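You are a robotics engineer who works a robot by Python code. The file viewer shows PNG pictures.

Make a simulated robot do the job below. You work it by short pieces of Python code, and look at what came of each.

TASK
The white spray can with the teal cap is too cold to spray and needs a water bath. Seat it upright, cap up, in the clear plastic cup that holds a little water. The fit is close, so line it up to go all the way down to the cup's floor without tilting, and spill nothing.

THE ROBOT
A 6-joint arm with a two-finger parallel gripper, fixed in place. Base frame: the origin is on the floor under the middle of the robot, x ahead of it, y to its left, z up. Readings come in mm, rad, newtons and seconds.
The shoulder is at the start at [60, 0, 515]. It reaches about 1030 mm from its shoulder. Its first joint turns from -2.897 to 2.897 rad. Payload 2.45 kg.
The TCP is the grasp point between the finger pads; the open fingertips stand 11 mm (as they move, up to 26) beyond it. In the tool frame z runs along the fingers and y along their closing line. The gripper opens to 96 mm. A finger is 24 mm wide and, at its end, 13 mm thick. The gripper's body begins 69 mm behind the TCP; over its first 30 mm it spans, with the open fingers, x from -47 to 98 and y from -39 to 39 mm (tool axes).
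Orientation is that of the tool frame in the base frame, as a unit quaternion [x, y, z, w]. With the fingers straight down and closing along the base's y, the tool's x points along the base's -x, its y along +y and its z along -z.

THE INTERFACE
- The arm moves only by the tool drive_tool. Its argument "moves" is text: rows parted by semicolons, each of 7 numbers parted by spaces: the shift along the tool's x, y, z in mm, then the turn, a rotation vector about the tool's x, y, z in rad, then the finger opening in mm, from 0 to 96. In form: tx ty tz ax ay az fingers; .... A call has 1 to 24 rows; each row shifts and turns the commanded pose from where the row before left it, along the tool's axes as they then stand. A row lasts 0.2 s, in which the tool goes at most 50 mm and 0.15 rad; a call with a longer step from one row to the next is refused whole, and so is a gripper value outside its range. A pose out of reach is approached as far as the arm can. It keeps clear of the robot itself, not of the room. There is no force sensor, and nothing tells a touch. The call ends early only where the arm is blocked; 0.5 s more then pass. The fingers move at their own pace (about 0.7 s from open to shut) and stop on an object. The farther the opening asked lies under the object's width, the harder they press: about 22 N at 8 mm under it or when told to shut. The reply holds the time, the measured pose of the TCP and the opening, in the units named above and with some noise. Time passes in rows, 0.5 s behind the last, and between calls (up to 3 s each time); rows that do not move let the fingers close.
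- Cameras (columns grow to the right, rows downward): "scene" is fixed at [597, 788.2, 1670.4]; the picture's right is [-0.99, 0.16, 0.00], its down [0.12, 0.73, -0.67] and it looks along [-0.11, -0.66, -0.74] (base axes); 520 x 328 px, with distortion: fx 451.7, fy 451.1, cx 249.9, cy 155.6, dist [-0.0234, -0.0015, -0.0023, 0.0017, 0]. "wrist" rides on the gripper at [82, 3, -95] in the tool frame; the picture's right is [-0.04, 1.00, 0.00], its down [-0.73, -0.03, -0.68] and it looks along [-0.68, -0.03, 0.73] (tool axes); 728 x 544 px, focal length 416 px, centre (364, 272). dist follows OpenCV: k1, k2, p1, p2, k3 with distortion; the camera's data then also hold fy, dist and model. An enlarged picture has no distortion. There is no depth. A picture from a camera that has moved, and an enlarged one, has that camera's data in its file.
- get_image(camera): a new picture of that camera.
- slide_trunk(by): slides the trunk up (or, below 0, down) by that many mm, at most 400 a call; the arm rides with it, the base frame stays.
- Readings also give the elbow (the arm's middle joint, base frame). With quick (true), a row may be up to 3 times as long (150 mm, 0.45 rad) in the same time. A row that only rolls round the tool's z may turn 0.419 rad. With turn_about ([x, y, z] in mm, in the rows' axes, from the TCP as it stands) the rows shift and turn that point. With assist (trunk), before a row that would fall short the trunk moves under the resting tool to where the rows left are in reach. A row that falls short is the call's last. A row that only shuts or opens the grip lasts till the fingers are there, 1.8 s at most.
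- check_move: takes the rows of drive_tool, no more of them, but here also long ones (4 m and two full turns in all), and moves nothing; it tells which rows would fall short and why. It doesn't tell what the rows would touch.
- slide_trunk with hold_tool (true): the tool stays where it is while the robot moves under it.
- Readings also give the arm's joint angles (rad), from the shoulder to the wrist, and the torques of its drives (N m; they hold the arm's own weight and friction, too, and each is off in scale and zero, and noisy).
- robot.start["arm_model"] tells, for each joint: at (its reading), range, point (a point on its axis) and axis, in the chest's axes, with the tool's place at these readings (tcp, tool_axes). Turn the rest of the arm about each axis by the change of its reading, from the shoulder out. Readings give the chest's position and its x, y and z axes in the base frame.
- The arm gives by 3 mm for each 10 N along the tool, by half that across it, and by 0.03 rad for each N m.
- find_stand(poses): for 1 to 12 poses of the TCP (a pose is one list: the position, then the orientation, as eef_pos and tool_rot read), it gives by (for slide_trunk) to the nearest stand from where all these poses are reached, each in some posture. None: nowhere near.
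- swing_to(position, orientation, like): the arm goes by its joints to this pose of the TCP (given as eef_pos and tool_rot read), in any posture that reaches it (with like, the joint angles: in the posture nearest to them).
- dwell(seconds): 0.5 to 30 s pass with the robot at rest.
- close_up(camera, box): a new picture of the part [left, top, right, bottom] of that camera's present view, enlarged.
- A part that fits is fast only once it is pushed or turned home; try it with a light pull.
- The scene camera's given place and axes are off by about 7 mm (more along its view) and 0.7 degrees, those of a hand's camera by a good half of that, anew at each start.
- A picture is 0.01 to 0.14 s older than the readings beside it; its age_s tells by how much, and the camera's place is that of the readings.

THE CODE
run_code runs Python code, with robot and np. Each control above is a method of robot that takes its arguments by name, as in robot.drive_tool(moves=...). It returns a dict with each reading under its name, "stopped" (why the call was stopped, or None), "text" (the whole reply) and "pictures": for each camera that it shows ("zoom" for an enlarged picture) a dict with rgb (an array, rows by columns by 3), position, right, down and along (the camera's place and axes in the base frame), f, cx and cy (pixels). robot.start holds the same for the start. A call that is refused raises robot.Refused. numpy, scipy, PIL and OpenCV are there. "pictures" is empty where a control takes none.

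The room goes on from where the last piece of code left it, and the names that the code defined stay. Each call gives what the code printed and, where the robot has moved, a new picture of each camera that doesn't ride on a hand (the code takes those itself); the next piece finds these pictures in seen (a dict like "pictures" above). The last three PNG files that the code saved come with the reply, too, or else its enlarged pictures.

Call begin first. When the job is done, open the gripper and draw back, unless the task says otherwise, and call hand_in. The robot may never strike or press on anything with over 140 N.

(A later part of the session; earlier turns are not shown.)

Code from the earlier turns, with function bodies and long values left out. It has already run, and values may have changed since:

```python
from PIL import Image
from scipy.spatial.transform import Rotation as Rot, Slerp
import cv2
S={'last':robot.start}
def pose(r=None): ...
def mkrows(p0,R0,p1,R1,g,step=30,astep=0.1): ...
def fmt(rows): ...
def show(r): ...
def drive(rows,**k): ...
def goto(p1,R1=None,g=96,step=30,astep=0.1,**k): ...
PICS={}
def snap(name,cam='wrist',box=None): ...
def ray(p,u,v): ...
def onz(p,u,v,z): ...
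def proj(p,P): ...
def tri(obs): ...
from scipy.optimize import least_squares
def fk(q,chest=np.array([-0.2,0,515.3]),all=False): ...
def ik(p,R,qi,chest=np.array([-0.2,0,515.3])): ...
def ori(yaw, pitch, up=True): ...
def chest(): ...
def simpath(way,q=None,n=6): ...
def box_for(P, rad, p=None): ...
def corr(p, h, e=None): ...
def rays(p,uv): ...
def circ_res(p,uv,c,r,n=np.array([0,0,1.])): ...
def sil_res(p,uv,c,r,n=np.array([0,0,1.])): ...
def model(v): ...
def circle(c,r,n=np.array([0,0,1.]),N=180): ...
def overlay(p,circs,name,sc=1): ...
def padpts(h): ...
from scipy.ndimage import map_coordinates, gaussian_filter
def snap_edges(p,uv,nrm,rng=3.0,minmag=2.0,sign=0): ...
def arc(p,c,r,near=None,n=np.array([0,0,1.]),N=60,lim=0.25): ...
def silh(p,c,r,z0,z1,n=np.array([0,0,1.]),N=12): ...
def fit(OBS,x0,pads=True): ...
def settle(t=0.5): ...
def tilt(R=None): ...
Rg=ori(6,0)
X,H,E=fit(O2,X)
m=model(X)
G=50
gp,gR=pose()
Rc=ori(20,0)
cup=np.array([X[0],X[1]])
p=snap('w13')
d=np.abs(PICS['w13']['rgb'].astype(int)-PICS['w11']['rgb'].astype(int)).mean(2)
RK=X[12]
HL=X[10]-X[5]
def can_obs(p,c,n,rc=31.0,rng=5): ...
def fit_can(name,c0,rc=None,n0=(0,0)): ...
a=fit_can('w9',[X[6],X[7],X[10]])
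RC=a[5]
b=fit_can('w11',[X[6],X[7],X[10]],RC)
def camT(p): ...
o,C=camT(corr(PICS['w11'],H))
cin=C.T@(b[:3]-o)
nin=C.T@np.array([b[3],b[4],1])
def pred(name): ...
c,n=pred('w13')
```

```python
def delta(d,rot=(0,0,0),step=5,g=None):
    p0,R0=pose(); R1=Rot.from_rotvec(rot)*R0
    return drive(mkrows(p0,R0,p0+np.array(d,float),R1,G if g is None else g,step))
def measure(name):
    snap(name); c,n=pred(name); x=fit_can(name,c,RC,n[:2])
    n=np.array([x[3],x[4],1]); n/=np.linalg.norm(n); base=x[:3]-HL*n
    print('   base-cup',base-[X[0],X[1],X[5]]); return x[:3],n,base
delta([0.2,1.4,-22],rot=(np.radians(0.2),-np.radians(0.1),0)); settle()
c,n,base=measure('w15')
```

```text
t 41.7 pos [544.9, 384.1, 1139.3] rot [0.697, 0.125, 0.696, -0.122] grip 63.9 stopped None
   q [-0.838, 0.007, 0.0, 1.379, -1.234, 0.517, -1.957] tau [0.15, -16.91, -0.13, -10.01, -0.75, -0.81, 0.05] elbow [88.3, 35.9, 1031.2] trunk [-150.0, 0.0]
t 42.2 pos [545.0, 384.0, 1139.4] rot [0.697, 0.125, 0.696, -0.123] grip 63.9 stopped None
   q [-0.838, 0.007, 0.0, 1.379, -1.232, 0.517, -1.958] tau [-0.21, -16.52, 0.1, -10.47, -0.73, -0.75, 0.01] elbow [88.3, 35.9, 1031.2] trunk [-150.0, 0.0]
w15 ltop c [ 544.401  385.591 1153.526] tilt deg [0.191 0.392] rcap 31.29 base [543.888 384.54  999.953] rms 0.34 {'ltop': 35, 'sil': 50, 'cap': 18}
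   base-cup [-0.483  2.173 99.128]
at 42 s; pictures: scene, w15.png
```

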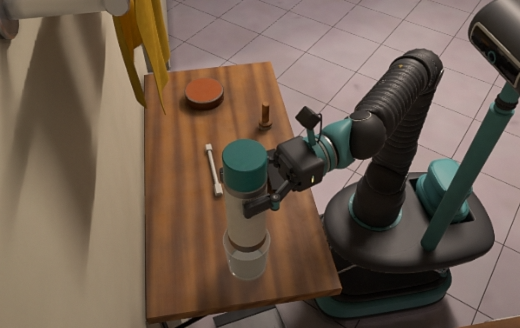

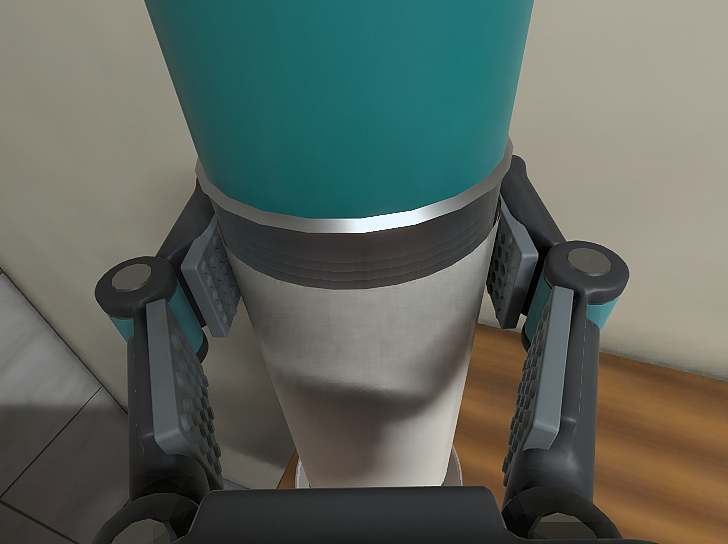

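```python
delta([0.3,-1.5,-30],rot=(np.radians(0.2),0,0)); settle()
c,n,base=measure('w16')
p=snap('w16z',box=[260,400,500,510]); overlay(corr(p,H),[m['rim']],'w16o.png')
snap('s16',cam='scene',box=[190,205,310,290]);
```

```text
t 44.0 pos [545.0, 382.4, 1110.7] rot [0.696, 0.123, 0.697, -0.125] grip 63.9 stopped None
   q [-0.834, -0.014, 0.0, 1.484, -1.388, 0.49, -1.775] tau [-0.43, -16.16, -0.17, -10.45, -0.72, -0.37, -0.01] elbow [82.2, 25.8, 1032.6] trunk [-150.0, 0.0]
t 44.5 pos [545.1, 382.5, 1110.4] rot [0.695, 0.123, 0.697, -0.127] grip 63.9 stopped None
   q [-0.834, -0.014, 0.0, 1.482, -1.386, 0.49, -1.777] tau [0.01, -15.95, -0.07, -10.4, -0.72, -0.4, -0.01] elbow [82.2, 25.8, 1032.6] trunk [-150.0, 0.0]
w16 ltop c [ 546.268  382.587 1125.462] tilt deg [ 0.174 -0.099] rcap 31.29 base [545.802 382.853 971.886] rms 0.43 {'ltop': 35, 'sil': 50, 'cap': 18}
   base-cup [ 1.432  0.487 71.061]
at 44 s; pictures: scene, w16z.png, w16o.png, s16.png
```

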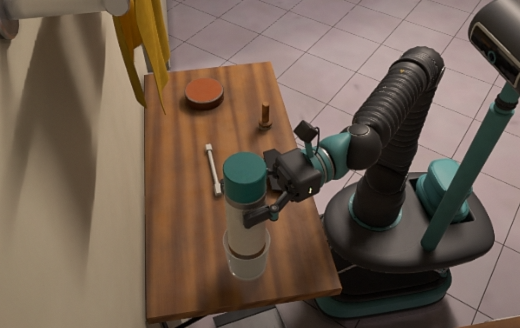

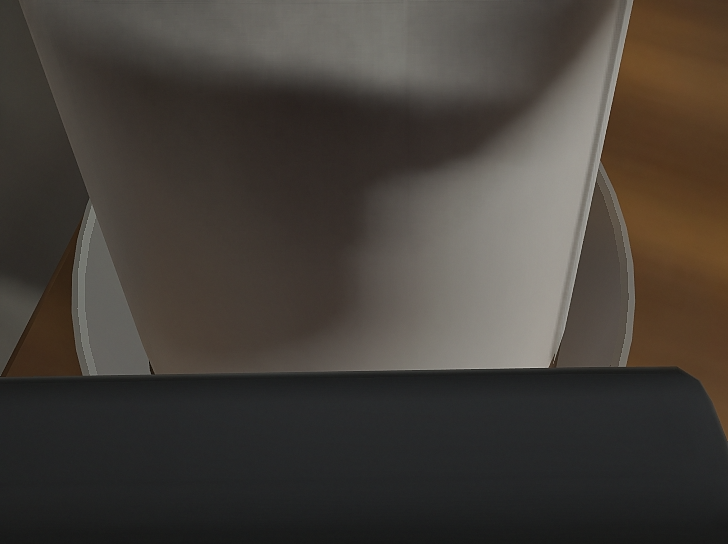

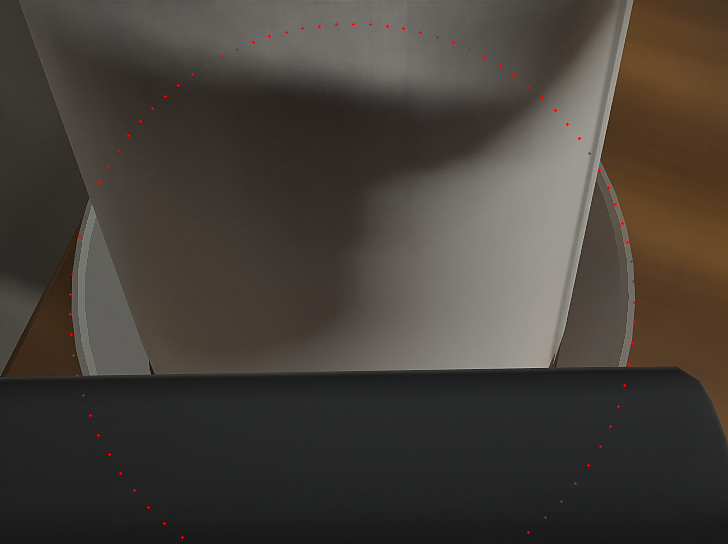

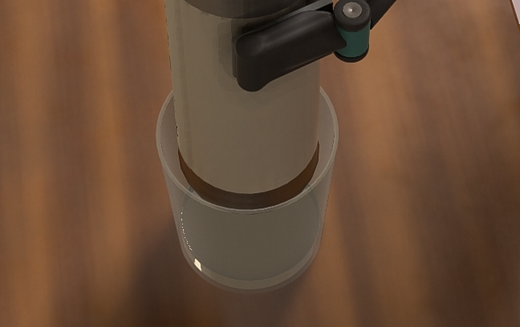

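```python
def fit_rim(name,c0=None,out=None):
    p=corr(PICS[name],H); x=np.array(X[:2]) if c0 is None else np.array(c0)
    pw=corr(PICS[name[:-1]],H)
    for it in range(2):
        cc=np.array([x[0],x[1],X[2]])
        uv,nr=arc(p,cc,X[3],N=240)
        # keep only those clear of can, palm and fingers
        o,d=rays(p,uv); uw=proj(pw,o+d*100)
        k=(sil_res(p,uv,c,RK,n)>8)&(uw[:,1]<482)&(uw[:,0]>228)&(uw[:,0]<498)
        e=snap_edges(p,uv[k],nr[k],rng=4 if it==0 else 2.5,minmag=3)
        s=least_squares(lambda x:circ_res(p,e,np.array([x[0],x[1],X[2]]),X[3]),x,loss='soft_l1',f_scale=0.5); x=s.x
    axis=c+n*(X[2]-c[2])/n[2]
    print('rim',x,'n',len(e),'rms',np.sqrt(np.mean(s.fun**2)).round(2),'sd',np.sqrt(np.diag(np.linalg.inv(s.jac.T@s.jac)))*0.5,'| can-rim at rim',axis[:2]-x,' base-rim',base[:2]-x)
    return x
fit_rim('w16z')
# scene camera: fix its aim on the cup's rim, then fit the can
def scene_check(name,rimpts):
    p=PICS[name]
    s=least_squares(lambda a:circ_res(corr(p,np.r_[0,0,a[2],a[0],a[1],0]),rimpts,*m['rim']),[0,0,0.],x_scale=[.001,.001,5]); return s.x
ps=PICS['scup']; a=scene_check('scup',[(166,133),(348,133),(258,55),(255,213)]); print(a)
HS=np.r_[0,0,a[2],a[0],a[1],0]
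pc=corr(ps,HS); e=snap_edges(pc,*arc(pc,*m['rim']),rng=1.5); a=scene_check('scup',e); HS=np.r_[0,0,a[2],a[0],a[1],0]; print(a)
im1=overlay(corr(ps,HS),[m['rim'],m['cbase']],None,2)
im2=overlay(corr(PICS['s16'],HS),[m['rim'],m['cbase'],(base,RK-1,n),(base+n*(X[11]-X[5]),RK,n)],None,2)
Image.fromarray(np.vstack([im1,im2])).save('so.png')
```

```text
rim [545.652 382.663] n 45 rms 1.0 sd [0.079 0.03 ] | can-rim at rim [0.206 0.158]  base-rim [0.15 0.19]
[-0.004 -0.011 -9.847]
[-0.005 -0.011 -6.371]
at 44 s; pictures: so.png
```

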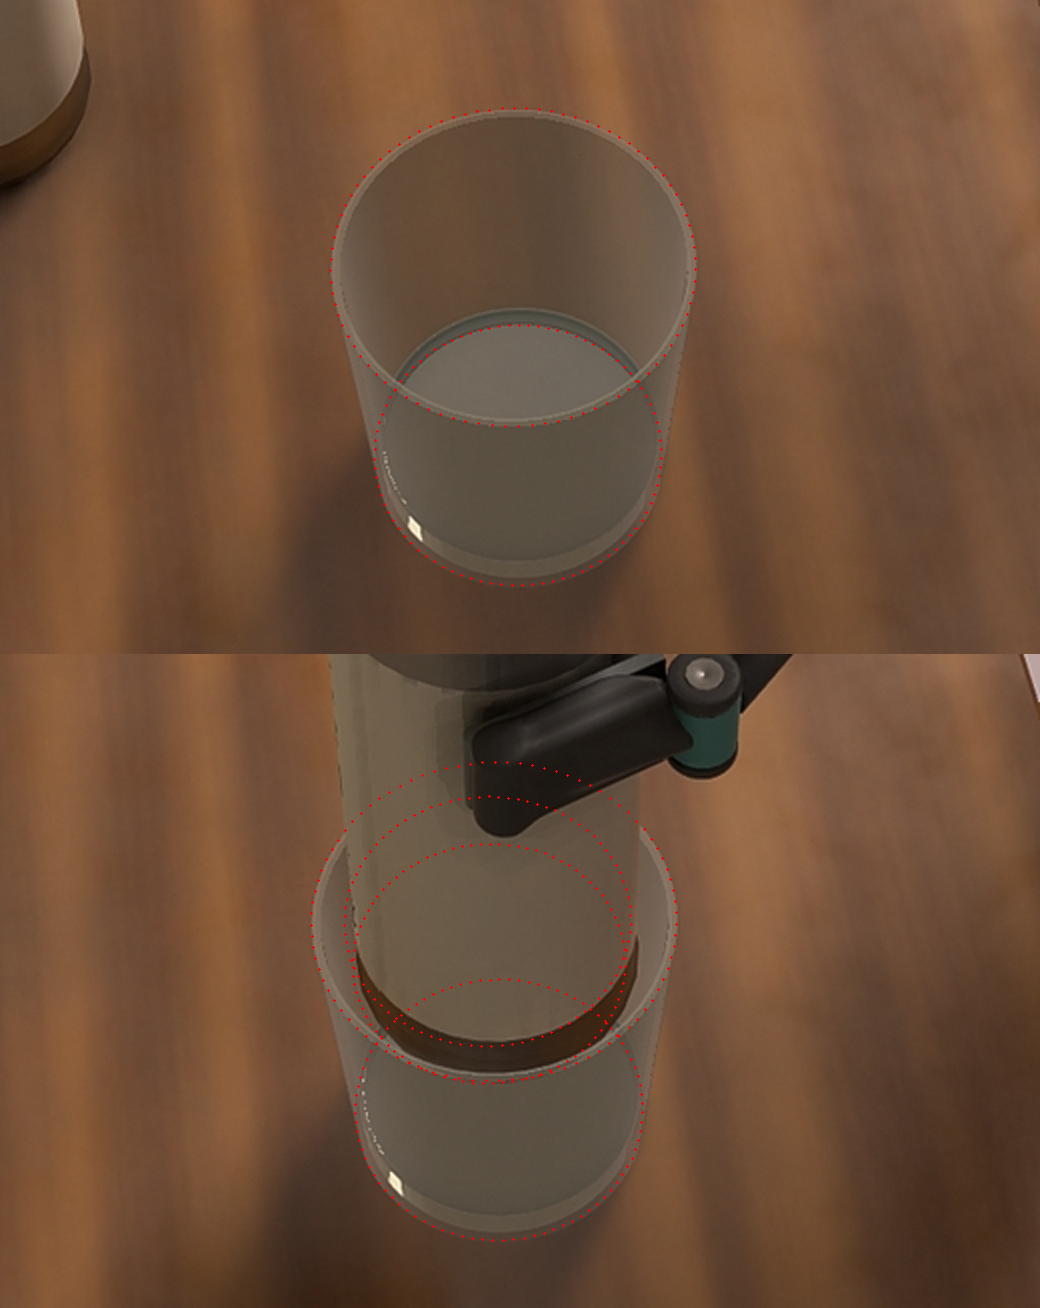

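```python
delta([0,0,-42],step=4); settle()
c,n,base=measure('w17')
p=snap('w17z',box=[240,370,520,510]); rim=fit_rim('w17z')
ps=snap('s17',cam='scene',box=[190,205,310,290]);
overlay(corr(ps,HS),[m['rim'],m['cbase']],'s17o.png',2);
```

```text
t 47.0 pos [546.3, 383.1, 1068.5] rot [0.695, 0.122, 0.697, -0.126] grip 63.9 stopped None
   q [-0.834, -0.026, 0.0, 1.606, -1.597, 0.482, -1.538] tau [-0.38, -15.99, 0.06, -10.99, -0.68, 0.16, -0.01] elbow [82.4, 22.0, 1031.2] trunk [-150.0, 0.0]
t 47.5 pos [546.3, 383.1, 1068.6] rot [0.695, 0.123, 0.697, -0.125] grip 63.9 stopped None
   q [-0.834, -0.026, 0.0, 1.606, -1.597, 0.482, -1.539] tau [-0.1, -16.1, 0.06, -10.62, -0.74, 0.06, 0.01] elbow [82.4, 22.0, 1031.2] trunk [-150.0, 0.0]
w17 ltop c [ 546.009  384.715 1083.877] tilt deg [ 0.061 -0.119] rcap 31.29 base [545.846 385.035 930.3  ] rms 0.47 {'ltop': 35, 'sil': 50, 'cap': 18}
   base-cup [ 1.475  2.668 29.475]
rim [544.944 383.244] n 52 rms 1.24 sd [0.044 0.034] | can-rim at rim [0.965 1.665]  base-rim [0.901 1.79 ]
at 48 s; pictures: scene, w17z.png, s17.png, s17o.png
```

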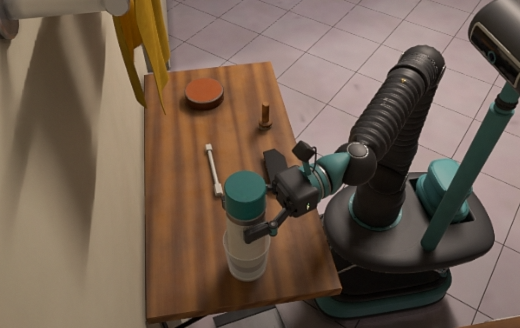

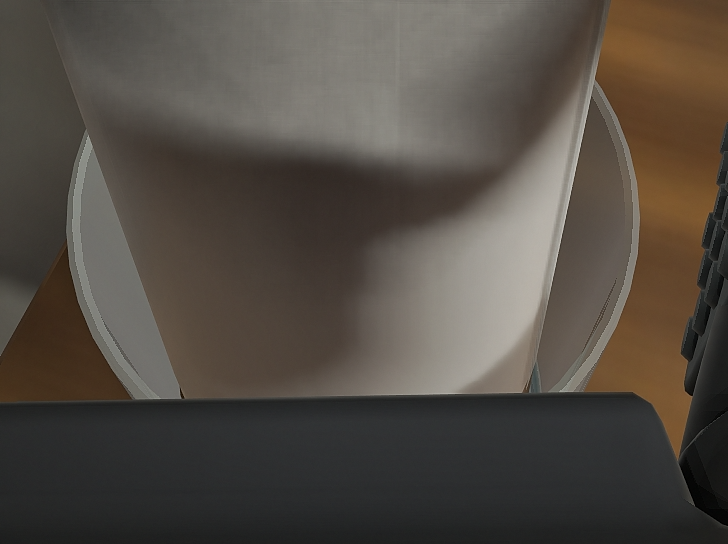

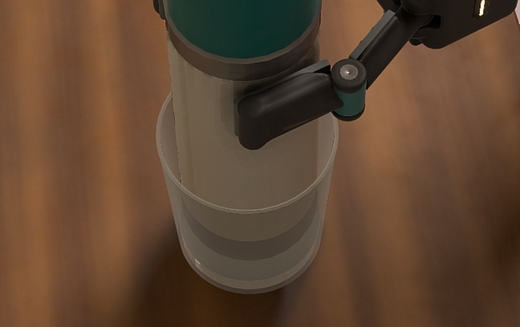

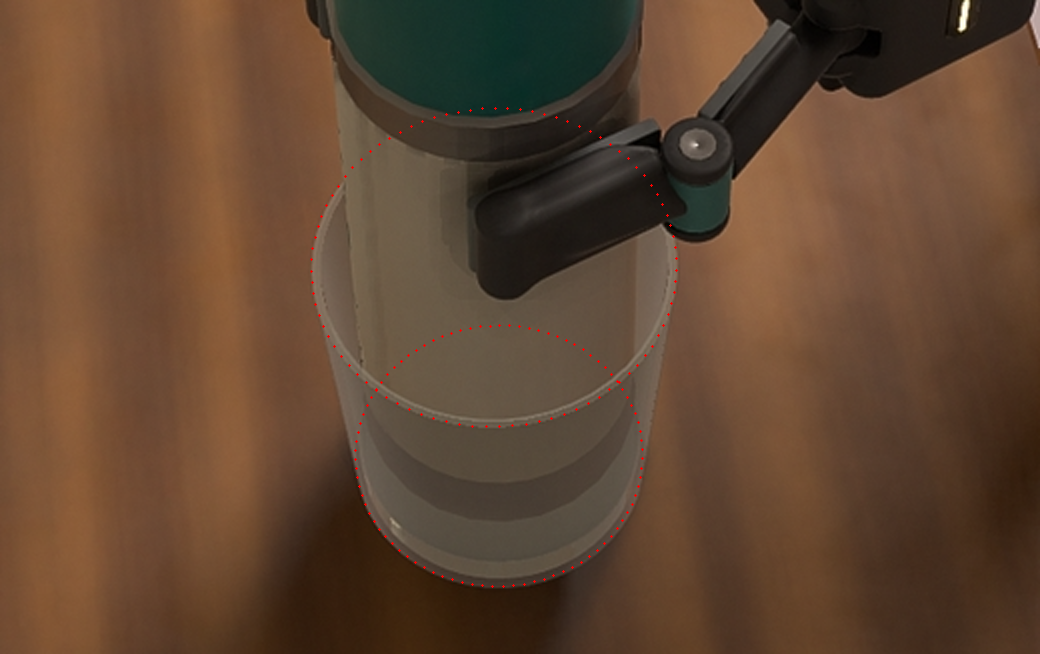

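```python
delta([-0.9,-1.5,-6],step=2); delta([0,0,-8],step=2); settle()
c,n,base=measure('w18')
p=snap('w18z',box=[240,350,520,510]); rim=fit_rim('w18z')
ps=snap('s18',cam='scene',box=[190,205,310,290]);
overlay(corr(ps,HS),[m['rim'],m['cbase']],'s18o.png',2);
```

```text
t 48.7 pos [545.9, 381.5, 1061.7] rot [0.695, 0.122, 0.698, -0.126] grip 63.9 stopped None
   q [-0.833, -0.033, 0.0, 1.63, -1.632, 0.482, -1.499] tau [-0.37, -16.05, -0.09, -10.45, -0.76, 0.24, 0.01] elbow [77.7, 19.1, 1029.7] trunk [-150.0, 0.0]
t 49.8 pos [545.8, 381.1, 1053.8] rot [0.695, 0.123, 0.697, -0.126] grip 63.9 stopped None
   q [-0.833, -0.033, 0.0, 1.651, -1.672, 0.482, -1.456] tau [-0.82, -15.2, 0.13, -10.71, -0.68, 0.26, -0.1] elbow [77.7, 19.1, 1029.7] trunk [-150.0, 0.0]
t 50.3 pos [545.8, 381.5, 1053.8] rot [0.695, 0.122, 0.697, -0.126] grip 63.9 stopped None
   q [-0.833, -0.033, 0.0, 1.651, -1.669, 0.482, -1.457] tau [-0.24, -16.1, -0.11, -10.74, -0.75, 0.21, 0.07] elbow [78.3, 18.9, 1029.5] trunk [-150.0, 0.0]
w18 ltop c [ 545.967  382.166 1069.442] tilt deg [ 0.085 -0.144] rcap 31.29 base [545.739 382.551 915.865] rms 0.26 {'ltop': 35, 'sil': 50, 'cap': 18}
   base-cup [ 1.369  0.185 15.04 ]
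rim [545.08  382.466] n 91 rms 1.27 sd [0.02  0.014] | can-rim at rim [ 0.77  -0.101]  base-rim [0.659 0.085]
at 50 s; pictures: scene, w18z.png, s18.png, s18o.png
```

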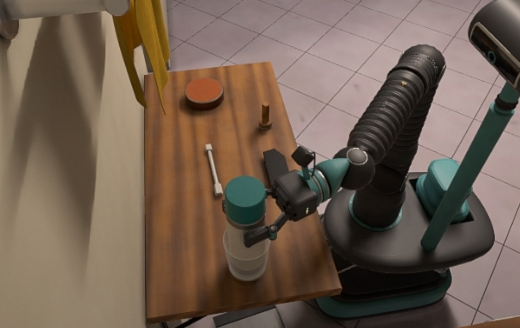

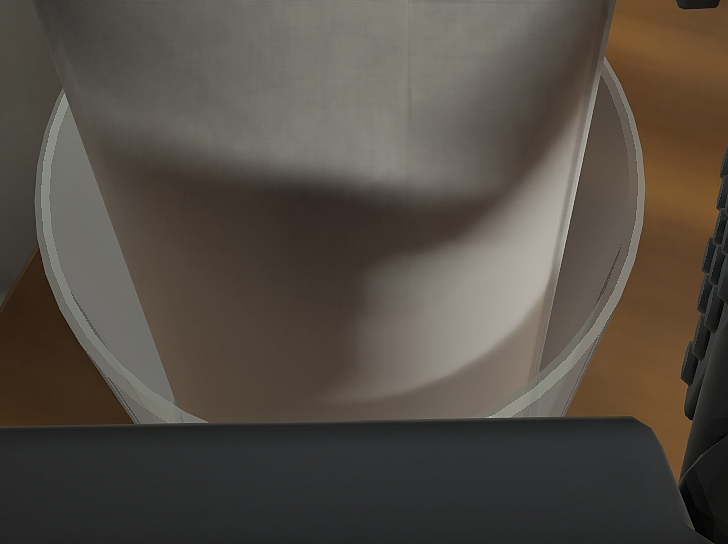

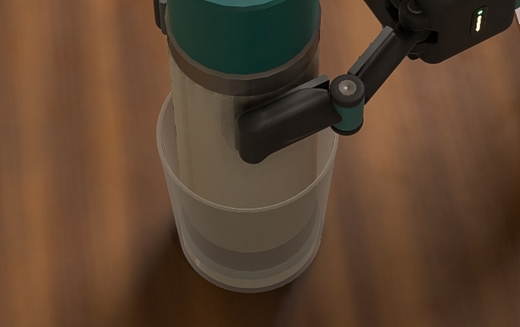

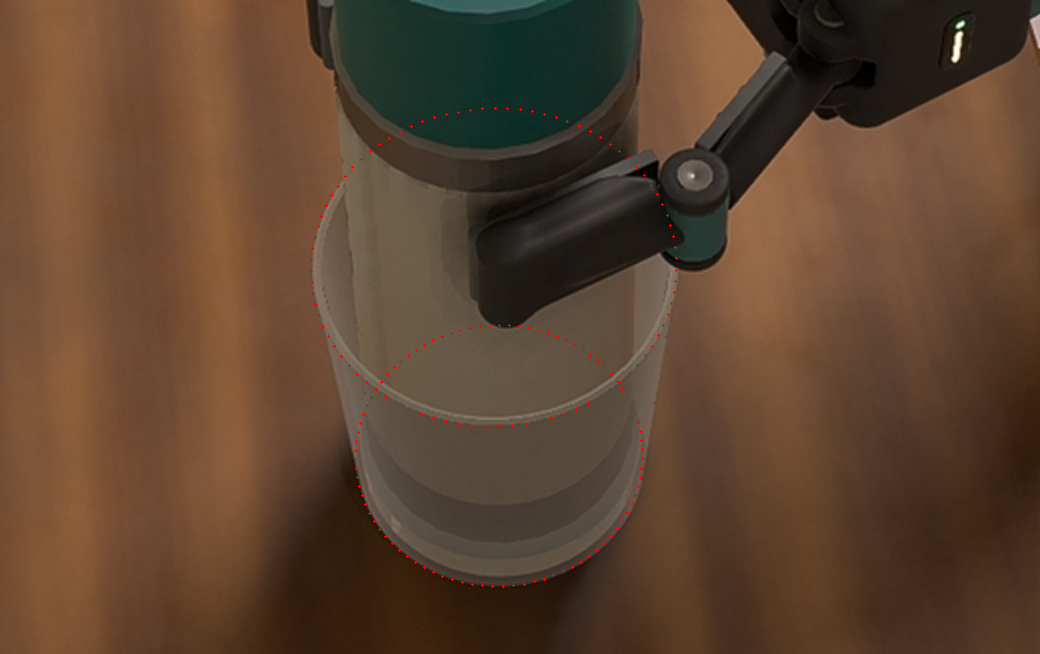

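```python
def tau(nn=3):
    T=[];P=[]
    for i in range(nn):
        r=robot.dwell(seconds=0.5); S['last']=r; T.append(r['joint torques']); P.append(r['eef_pos'])
    return np.mean(P,0),np.mean(T,0)
P0,T0=tau(); print(P0,T0)
for dz,dx in [(-4,-0.5),(-3,0),(-2,0),(-1.5,0),(-1.5,0),(-1.5,0)]:
    p0,R0=pose(); r=robot.drive_tool(moves=fmt(mkrows(p0,R0,p0+[dx,0,dz],R0,G,1.0))); S['last']=r
    P,T=tau(); print(dz,P,T-T0,r['stopped'])
    if T[3]-T0[3]>1.5: break
c,n,base=measure('w19')
p=snap('w19z',box=[230,330,530,510]); rim=fit_rim('w19z')
ps=snap('s19',cam='scene',box=[190,205,310,290]);
overlay(corr(ps,HS),[m['rim'],m['cbase']],'s19o.png',2);
```

```text
[ 545.8    381.467 1053.8  ] [ -0.257 -15.917  -0.107 -10.607  -0.743   0.277   0.017]
-4 [ 543.5  381.9 1050.4] [-0.01  -0.06  -0.093 -0.16   0.013 -0.017 -0.023] None
-3 [ 543.8  380.9 1046.7] [ 0.31   1.37  -0.033  1.     0.17   0.003 -0.057] None
-2 [ 543.7    380.867 1046.333] [-0.023  3.99  -0.157  2.587  0.5   -0.157 -0.003] None
w19 ltop c [ 544.821  382.885 1061.644] tilt deg [-0.056 -0.099] rcap 31.29 base [544.972 383.15  908.066] rms 0.38 {'ltop': 35, 'sil': 49, 'cap': 18}
   base-cup [0.601 0.784 7.241]
rim [543.997 382.655] n 57 rms 1.68 sd [0.035 0.042] | can-rim at rim [0.893 0.353]  base-rim [0.974 0.495]
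at 59 s; pictures: scene, w19z.png, s19.png, s19o.png
```

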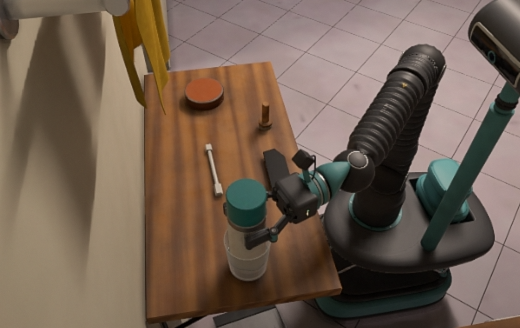

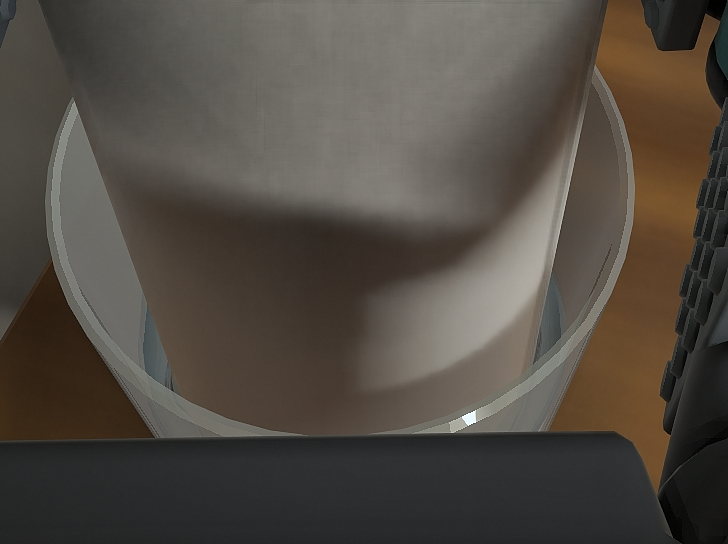

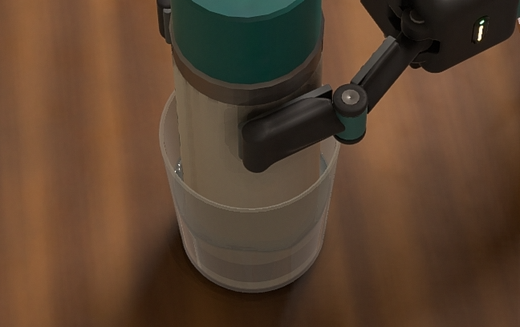

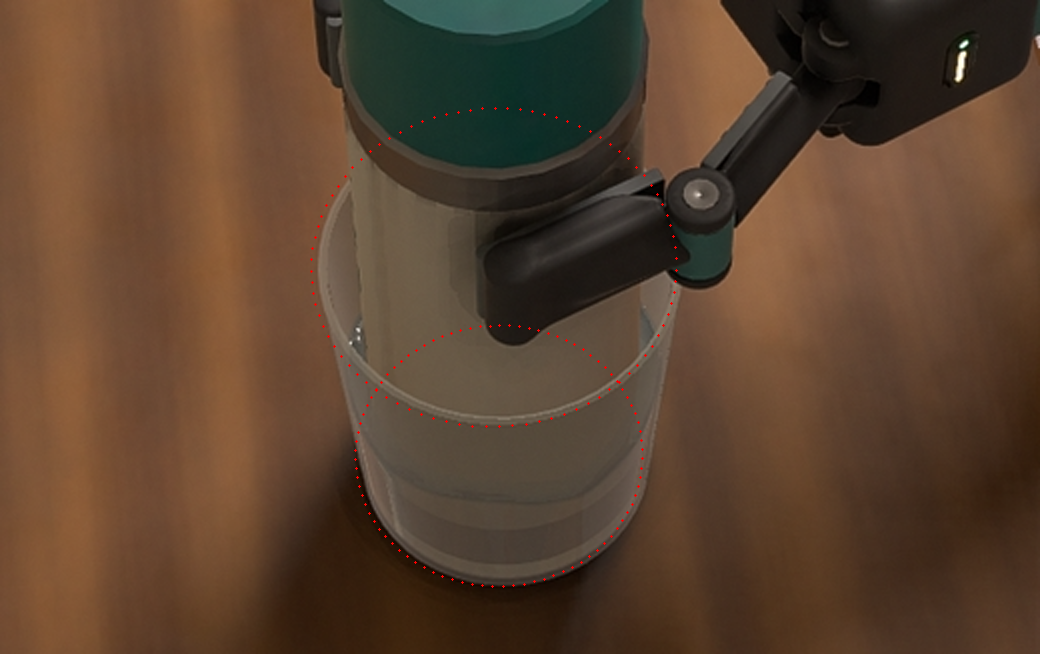

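```python
def crop(name,box,sc,gain=3):
    im=PICS[name]['rgb'][box[1]:box[3],box[0]:box[2]].astype(float)
    im=cv2.resize(im,None,fx=sc,fy=sc,interpolation=cv2.INTER_CUBIC)
    return np.clip((im-im.mean())*gain+128,0,255).astype(np.uint8)
Image.fromarray(crop('cup1',[220,250,520,525],3.5,2.5)).save('c1.png')
Image.fromarray(crop('cup2',[235,195,535,460],3.5,2.5)).save('c2.png')
# radial profiles: for rays along the near and far meridian print (r at z) options
for v in ['cup1','cup2','cup3','cup4']:
    p=corr(PICS[v],H,E[v]); c0=np.array([X[0],X[1],X[5]])
    w=np.array(p['position'])-c0; w[2]=0; D=np.linalg.norm(w); w/=D; hz=p['position'][2]-X[5]
    im=gaussian_filter(p['rgb'].astype(float),(0.7,0.7,0))
    print(v,'D',round(D,1),'h',round(hz,1))
    for sg,rr in ((1,np.arange(20,40,0.05)),(-1,np.arange(28,52,0.05))):
        prof=0
        for a in np.linspace(-0.06,0.06,9):
            uv=proj(p,c0+np.outer(rr,sg*Rot.from_rotvec([0,0,a]).apply(w)))
            prof=prof+np.stack([map_coordinates(im[...,k],[uv[:,1],uv[:,0]],order=1) for k in range(3)],1)/9
        g=np.linalg.norm(prof[6:]-prof[:-6],axis=1); r2=rr[3:-3]
        from scipy.signal import find_peaks
        pk,_=find_peaks(g,height=1.5,distance=8,prominence=0.7)
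        print('  near' if sg>0 else '  far',[(round(float(r2[i]),2),round(float(g[i]),1)) for i in pk])
```

```text
cup1 D 238.8 h 349.9
  near [(27.8, 14.2), (32.85, 23.7), (35.5, 22.4)]
  far [(28.35, 29.9), (38.25, 4.5), (40.9, 3.1), (41.65, 17.3), (42.35, 15.9), (43.25, 16.1)]
cup2 D 139.5 h 315.0
  near [(29.35, 1.6), (30.0, 2.3), (30.65, 4.1), (33.1, 13.0), (33.85, 2.2), (35.45, 14.5)]
  far [(36.25, 15.8), (36.9, 8.6), (39.1, 4.9), (40.35, 14.3), (41.2, 8.8)]
cup3 D 96.0 h 360.0
  near [(21.05, 7.6), (22.0, 28.4), (23.5, 11.7), (32.2, 3.2), (33.45, 9.4), (35.5, 28.8)]
  far [(35.6, 4.5), (36.25, 3.6), (37.0, 3.9), (38.6, 15.4)]
cup4 D 207.6 h 284.1
  near [(27.35, 13.4), (32.7, 26.5), (35.45, 32.8)]
  far [(34.9, 10.0), (37.2, 24.6), (38.65, 4.4), (41.85, 23.3), (42.35, 10.8), (43.05, 27.3), (44.25, 17.8)]
at 59 s; pictures: c1.png, c2.png
```

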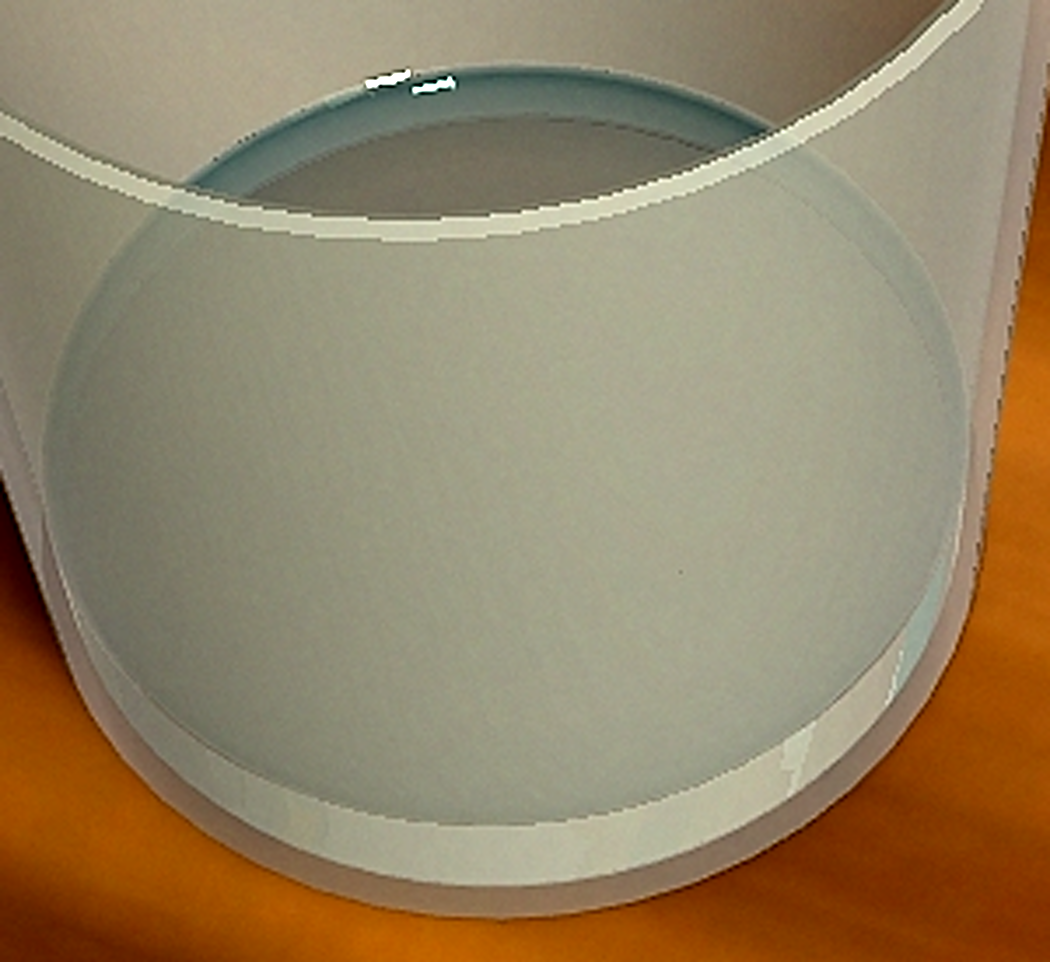

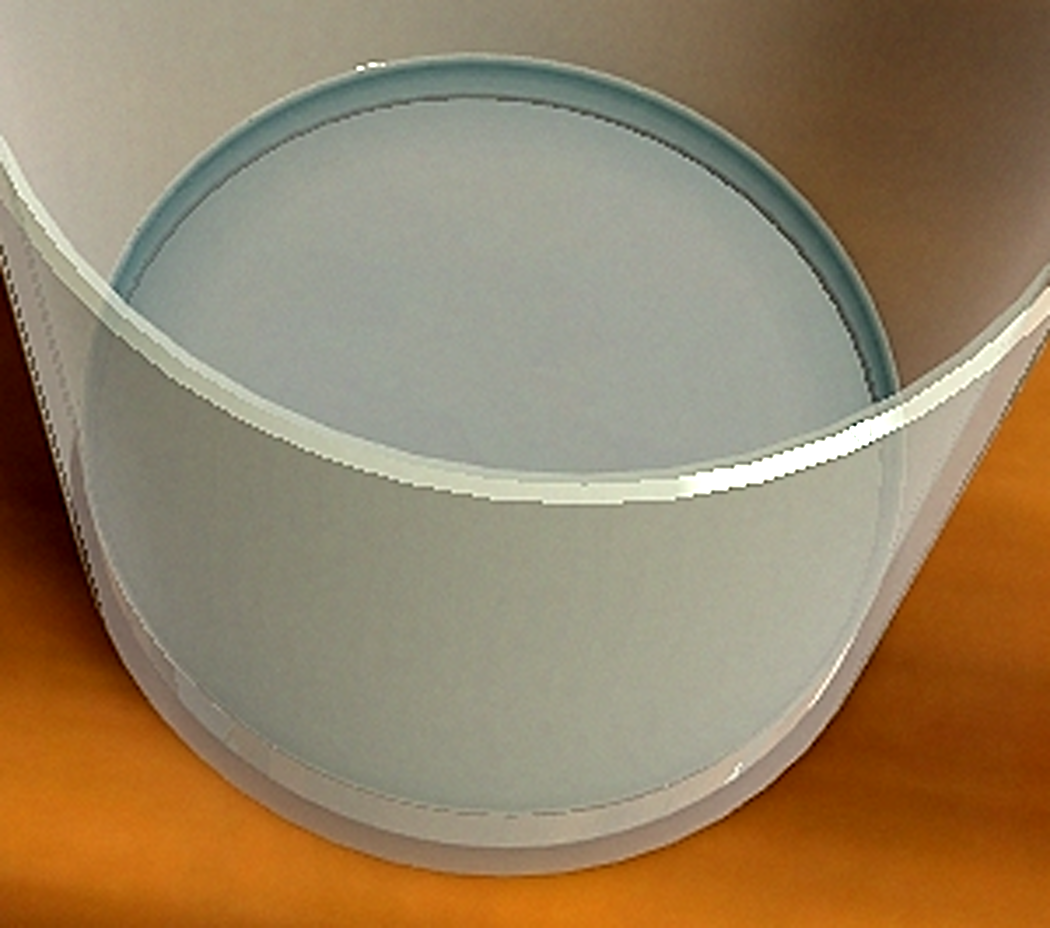

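```python
ps=snap('s20',cam='scene',box=[205,232,291,286])
Image.fromarray(crop('s20',[100,60,420,328],3,3.5)).save('c3.png')
def scene_prof(name,cxy=None):
    p=corr(PICS[name],HS); c0=np.array([*(cxy if cxy is not None else X[:2]),X[5]])
    w=np.array(p['position'])-c0; hz=w[2]; w[2]=0; D=np.linalg.norm(w); w/=D
    im=gaussian_filter(p['rgb'].astype(float),(0.5,0.5,0)); rr=np.arange(-14,40,0.05); prof=0
    for a in np.linspace(-0.15,0.15,31):
        ww=Rot.from_rotvec([0,0,a]).apply(w)
        uv=proj(p,c0+34*(ww-w)+np.outer(rr,w))
        prof=prof+np.stack([map_coordinates(im[...,k],[uv[:,1],uv[:,0]],order=1) for k in range(3)],1)/31
    g=np.linalg.norm(prof[10:]-prof[:-10],axis=1); r2=rr[5:-5]
    pk,_=find_peaks(g,height=1.2,distance=10,prominence=0.8)
    print(name,'k',round((D-33)/hz,3),[(round(float(r2[i]),2),round(float(g[i]),1)) for i in pk])
for k in ['scup','s17','s18','s19','s20']: scene_prof(k)
```

```text
scup k 0.491 [(-9.4, 13.9), (-8.35, 22.5), (-7.15, 18.9), (27.8, 2.0), (28.8, 10.1), (29.8, 2.4), (32.35, 1.9), (33.4, 17.1), (35.95, 6.2)]
s17 k 0.491 [(-9.3, 21.5), (-8.4, 23.3), (-6.8, 20.4), (8.0, 14.1), (18.35, 11.4), (28.05, 2.0), (29.05, 10.1), (33.3, 29.6), (34.4, 2.0), (35.85, 32.8)]
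s18 k 0.491 [(-10.75, 1.7), (-9.95, 25.5), (-8.95, 26.1), (-7.7, 17.1), (-6.65, 1.9), (14.0, 12.0), (23.9, 14.2), (25.2, 1.3), (27.3, 2.0), (28.55, 10.3), (31.7, 1.8), (32.8, 30.8), (34.25, 2.9), (35.35, 32.3), (36.4, 2.3)]
s19 k 0.491 [(-10.05, 25.5), (-9.0, 18.0), (-7.7, 17.0), (-6.6, 1.4), (11.1, 4.1), (12.75, 3.7), (13.9, 4.1), (20.7, 8.0), (29.7, 15.3), (33.3, 22.2), (34.3, 2.2), (35.3, 37.0), (36.35, 3.7)]
s20 k 0.491 [(-9.8, 30.1), (-9.0, 23.9), (-8.2, 1.8), (-7.5, 24.4), (-6.7, 1.3), (8.45, 1.4), (11.1, 3.8), (12.0, 2.2), (12.7, 4.3), (13.95, 4.4), (20.75, 9.7), (29.1, 1.3), (29.9, 18.1), (33.35, 23.6), (35.3, 40.4), (36.25, 4.5), (37.6, 3.0)]
at 59 s; pictures: s20.png, c3.png
```

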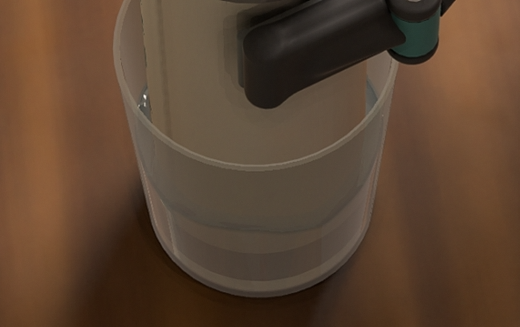

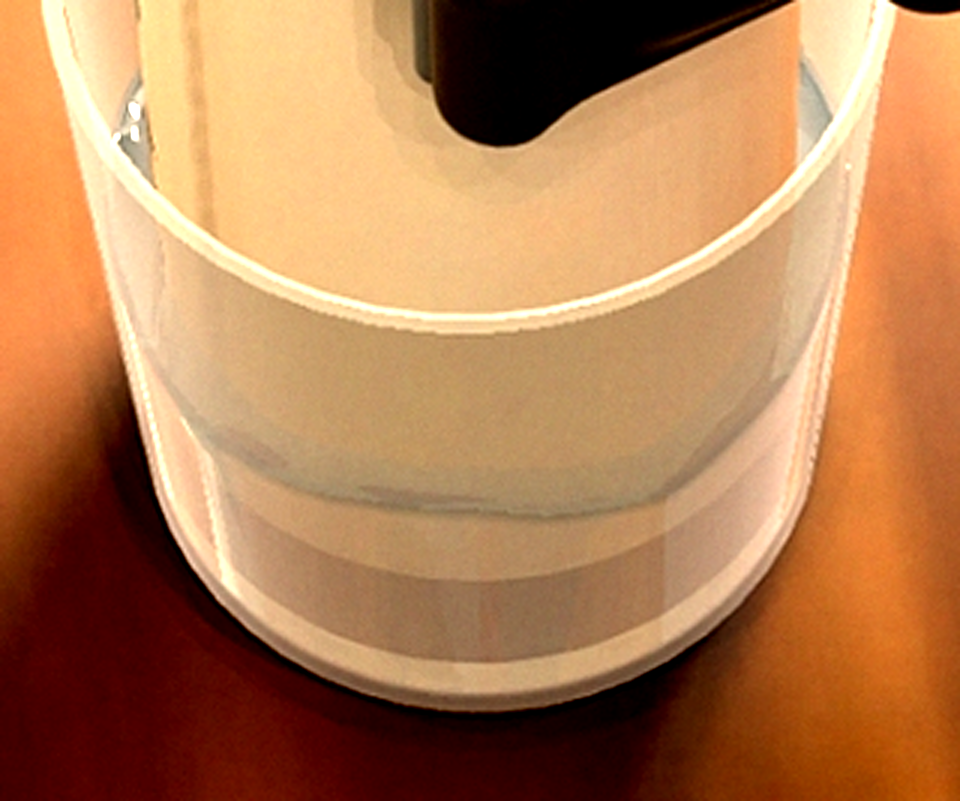

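```python
def scene_cup(name):
    p=corr(PICS[name],HS); out=[]
    for key,lim in (('rim',-0.1),('cbase',0.35)):
        cc,rr=m[key]; x=cc[:2].copy()
        for it in range(3):
            c3=np.r_[x,cc[2]]
            e=snap_edges(p,*arc(p,c3,rr,near=True,lim=lim,N=120),rng=2.5 if it==0 else 1.5,minmag=2)
            s=least_squares(lambda x:circ_res(p,e,np.r_[x,cc[2]],rr),x,loss='soft_l1',f_scale=0.3); x=s.x
        out.append(x-cc[:2])
    print(name,'rim',out[0],'foot',out[1])
for k in ['scup','s16','s17','s18','s19','s20']: scene_cup(k)
def g_(k,b): return PICS[k]['rgb'][b[1]:b[3],b[0]:b[2]].astype(np.float32).mean(2)
a=np.abs(PICS['s17']['rgb'].astype(float)-PICS['s16']['rgb']).mean(2)
b_=np.abs(PICS['s18']['rgb'].astype(float)-PICS['s17']['rgb']).mean(2)
c_=np.abs(PICS['s19']['rgb'].astype(float)-PICS['s18']['rgb']).mean(2)
Image.fromarray(np.clip(np.hstack([a[:,120:400],b_[:,120:400],c_[:,120:400]])*12,0,255).astype(np.uint8)).resize((1680,656)).save('d.png')
```

```text
scup rim [ 0.004 -0.02 ] foot [-0.125  0.443]
s16 rim [0.037 0.042] foot [-0.107  0.43 ]
s17 rim [0.05  0.023] foot [-0.107  0.446]
s18 rim [-0.166 -0.519] foot [-0.33  -0.038]
s19 rim [-1.397 -0.429] foot [-1.546  0.075]
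s20 rim [ 0.664 -0.774] foot [-1.567  0.083]
at 59 s; pictures: d.png
```

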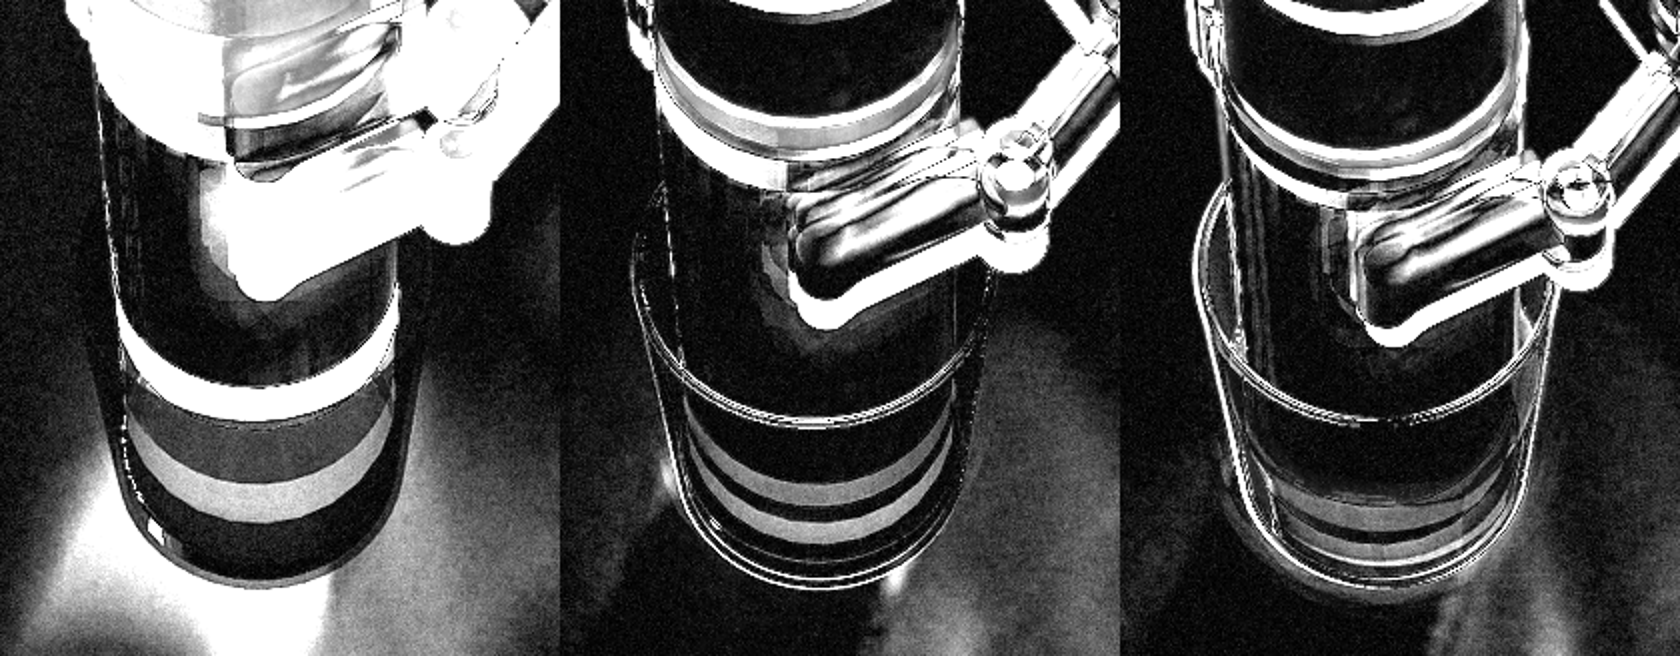

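```python
def rim_rel(name,x0=None,verbose=True):
    # rim (band centre) relative to the can's axis, both from the wrist camera alone
    p=corr(PICS[name],H); pw=corr(PICS[name[:-1]],H); cc,nn=pred(name[:-1]); bb=cc-HL*nn
    im=gaussian_filter(p['rgb'].astype(float).mean(2),0.8); rb=X[3]-0.75
    x=np.array([544.5,382.5,X[2]])
    for it in range(3):
        uv,nr=arc(p,x,rb,N=360); o,d=rays(p,uv); uw=proj(pw,o+d*100)
        k=(sil_res(p,uv,cc,RK,nn)>12)&(uw[:,1]<480)&(uw[:,0]>228)&(uw[:,0]<498)
        w=0.75*p['f']/np.dot(x-p['position'],p['along']); pts=[]
        s=np.arange(-6,6.01,0.2)
        for a,q in zip(uv[k],nr[k]):
            f=lambda t: map_coordinates(im,[a[1]+t*q[1],a[0]+t*q[0]],order=1)
            sc=(f(s+w-1.2)-f(s+w+1.2))+(f(s-w+1.2)-f(s-w-1.2)); i=np.argmax(sc)
            if 0<i<len(s)-1 and sc[i]>6: pts.append(a+s[i]*q)
        sol=least_squares(lambda x:np.r_[circ_res(p,pts,x,rb),(x[2]-X[2])/1.0],x,loss='soft_l1',f_scale=0.5); x=sol.x
    if verbose: print(name,'base-rim',(bb-x)[:2],'base above table',round(bb[2]-x[2]+X[2]-X[5],2),'tilt',np.degrees(nn[:2]),'n',len(pts),'rms',np.sqrt(np.mean(sol.fun**2)).round(2))
    return bb-x
for k in ['w16z','w17z','w18z','w19z']: rim_rel(k)
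cnt=[20]
def look():
    cnt[0]+=1; i=cnt[0]
    P,T=tau(2); print('TCP',P,'dtau',T-T0)
    snap('w%d'%i); snap('w%dz'%i,box=[230,330,530,510]); rim_rel('w%dz'%i)
    snap('s%d'%i,cam='scene',box=[190,205,310,290]); scene_cup('s%d'%i)
def nudge(d,step=1.0,rot=(0,0,0)):
    p0,R0=pose(); r=robot.drive_tool(moves=fmt(mkrows(p0,R0,p0+np.array(d,float),Rot.from_rotvec(rot)*R0,G,step))); S['last']=r
    if r['stopped']: print(r['text'])
print('up'); nudge([0,0,4]); look()
```

```text
w16z base-rim [0.164 0.208] base above table 70.38 tilt [ 0.221 -0.094] n 59 rms 0.25
w17z base-rim [0.647 1.519] base above table 28.78 tilt [ 0.154 -0.117] n 111 rms 0.68
w18z base-rim [0.678 0.195] base above table 14.56 tilt [ 0.183 -0.132] n 129 rms 1.74
w19z base-rim [0.695 0.175] base above table 7.2 tilt [ 0.058 -0.077] n 132 rms 1.78
up
TCP [ 543.25  382.75 1049.5 ] dtau [ 0.177 -0.408  0.122 -0.223 -0.062  0.028  0.023]
w21z base-rim [-2.296  0.546] base above table 11.67 tilt [ 0.225 -0.1  ] n 81 rms 0.92
s21 rim [ 0.065 -1.27 ] foot [-2.119 -0.63 ]
at 61 s; pictures: scene, w21.png, w21z.png, s21.png
```

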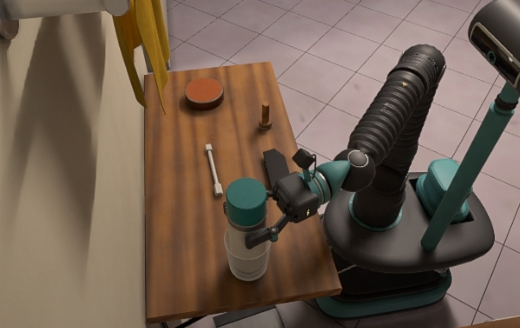

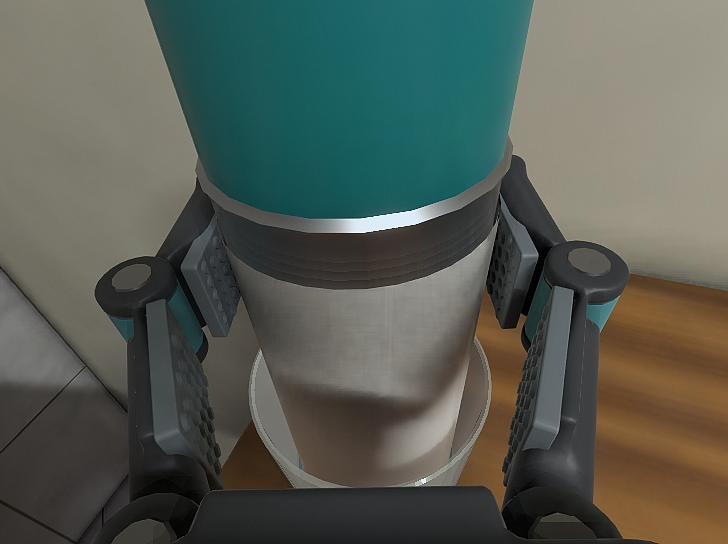

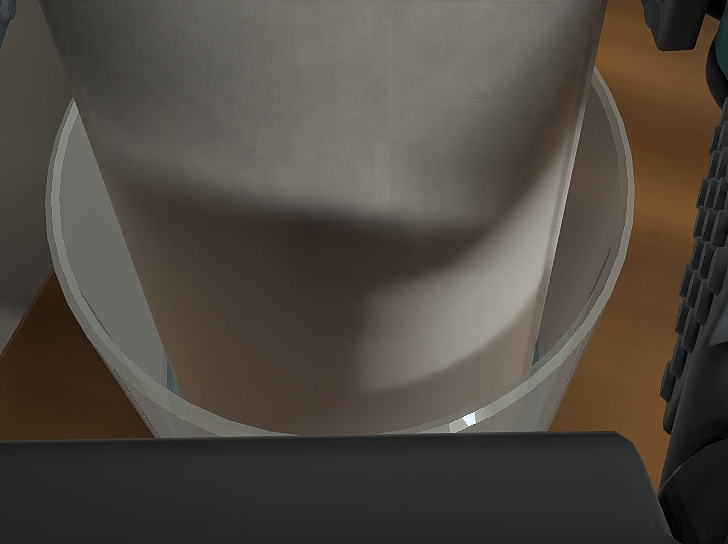

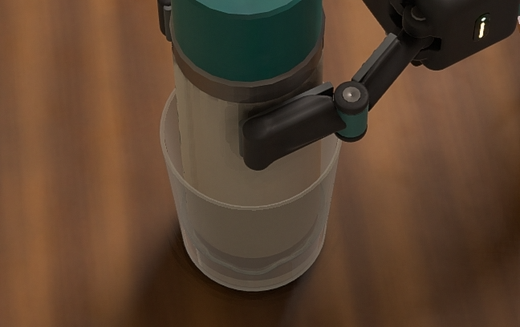

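```python
d=np.abs(PICS['w21z']['rgb'].astype(float)-PICS['w19z']['rgb']).mean(2)
Image.fromarray(np.clip(d*10,0,255).astype(np.uint8)).save('d.png')
snap('s21b',cam='scene',box=[205,232,291,286])
nudge([0,0,-3.5]); look()
snap('s22b',cam='scene',box=[205,232,291,286])
Image.fromarray(np.hstack([crop('s21b',[100,60,420,328],2.4,3.),crop('s22b',[100,60,420,328],2.4,3.)])).save('c3.png')
Image.fromarray(np.clip(d*10,0,255).astype(np.uint8)).save('d.png')
Image.fromarray(PICS['w22z']['rgb']).save('w22z.png')
```

```text
TCP [ 544.2   383.3  1044.25] dtau [ 0.657  4.077  0.037  2.592  0.403 -0.022 -0.162]
w22z base-rim [0.452 0.2  ] base above table 7.19 tilt [ 0.349 -0.23 ] n 130 rms 2.62
s22 rim [-0.217 -1.298] foot [-1.709  0.83 ]
at 63 s; pictures: scene, c3.png, d.png, w22z.png
```

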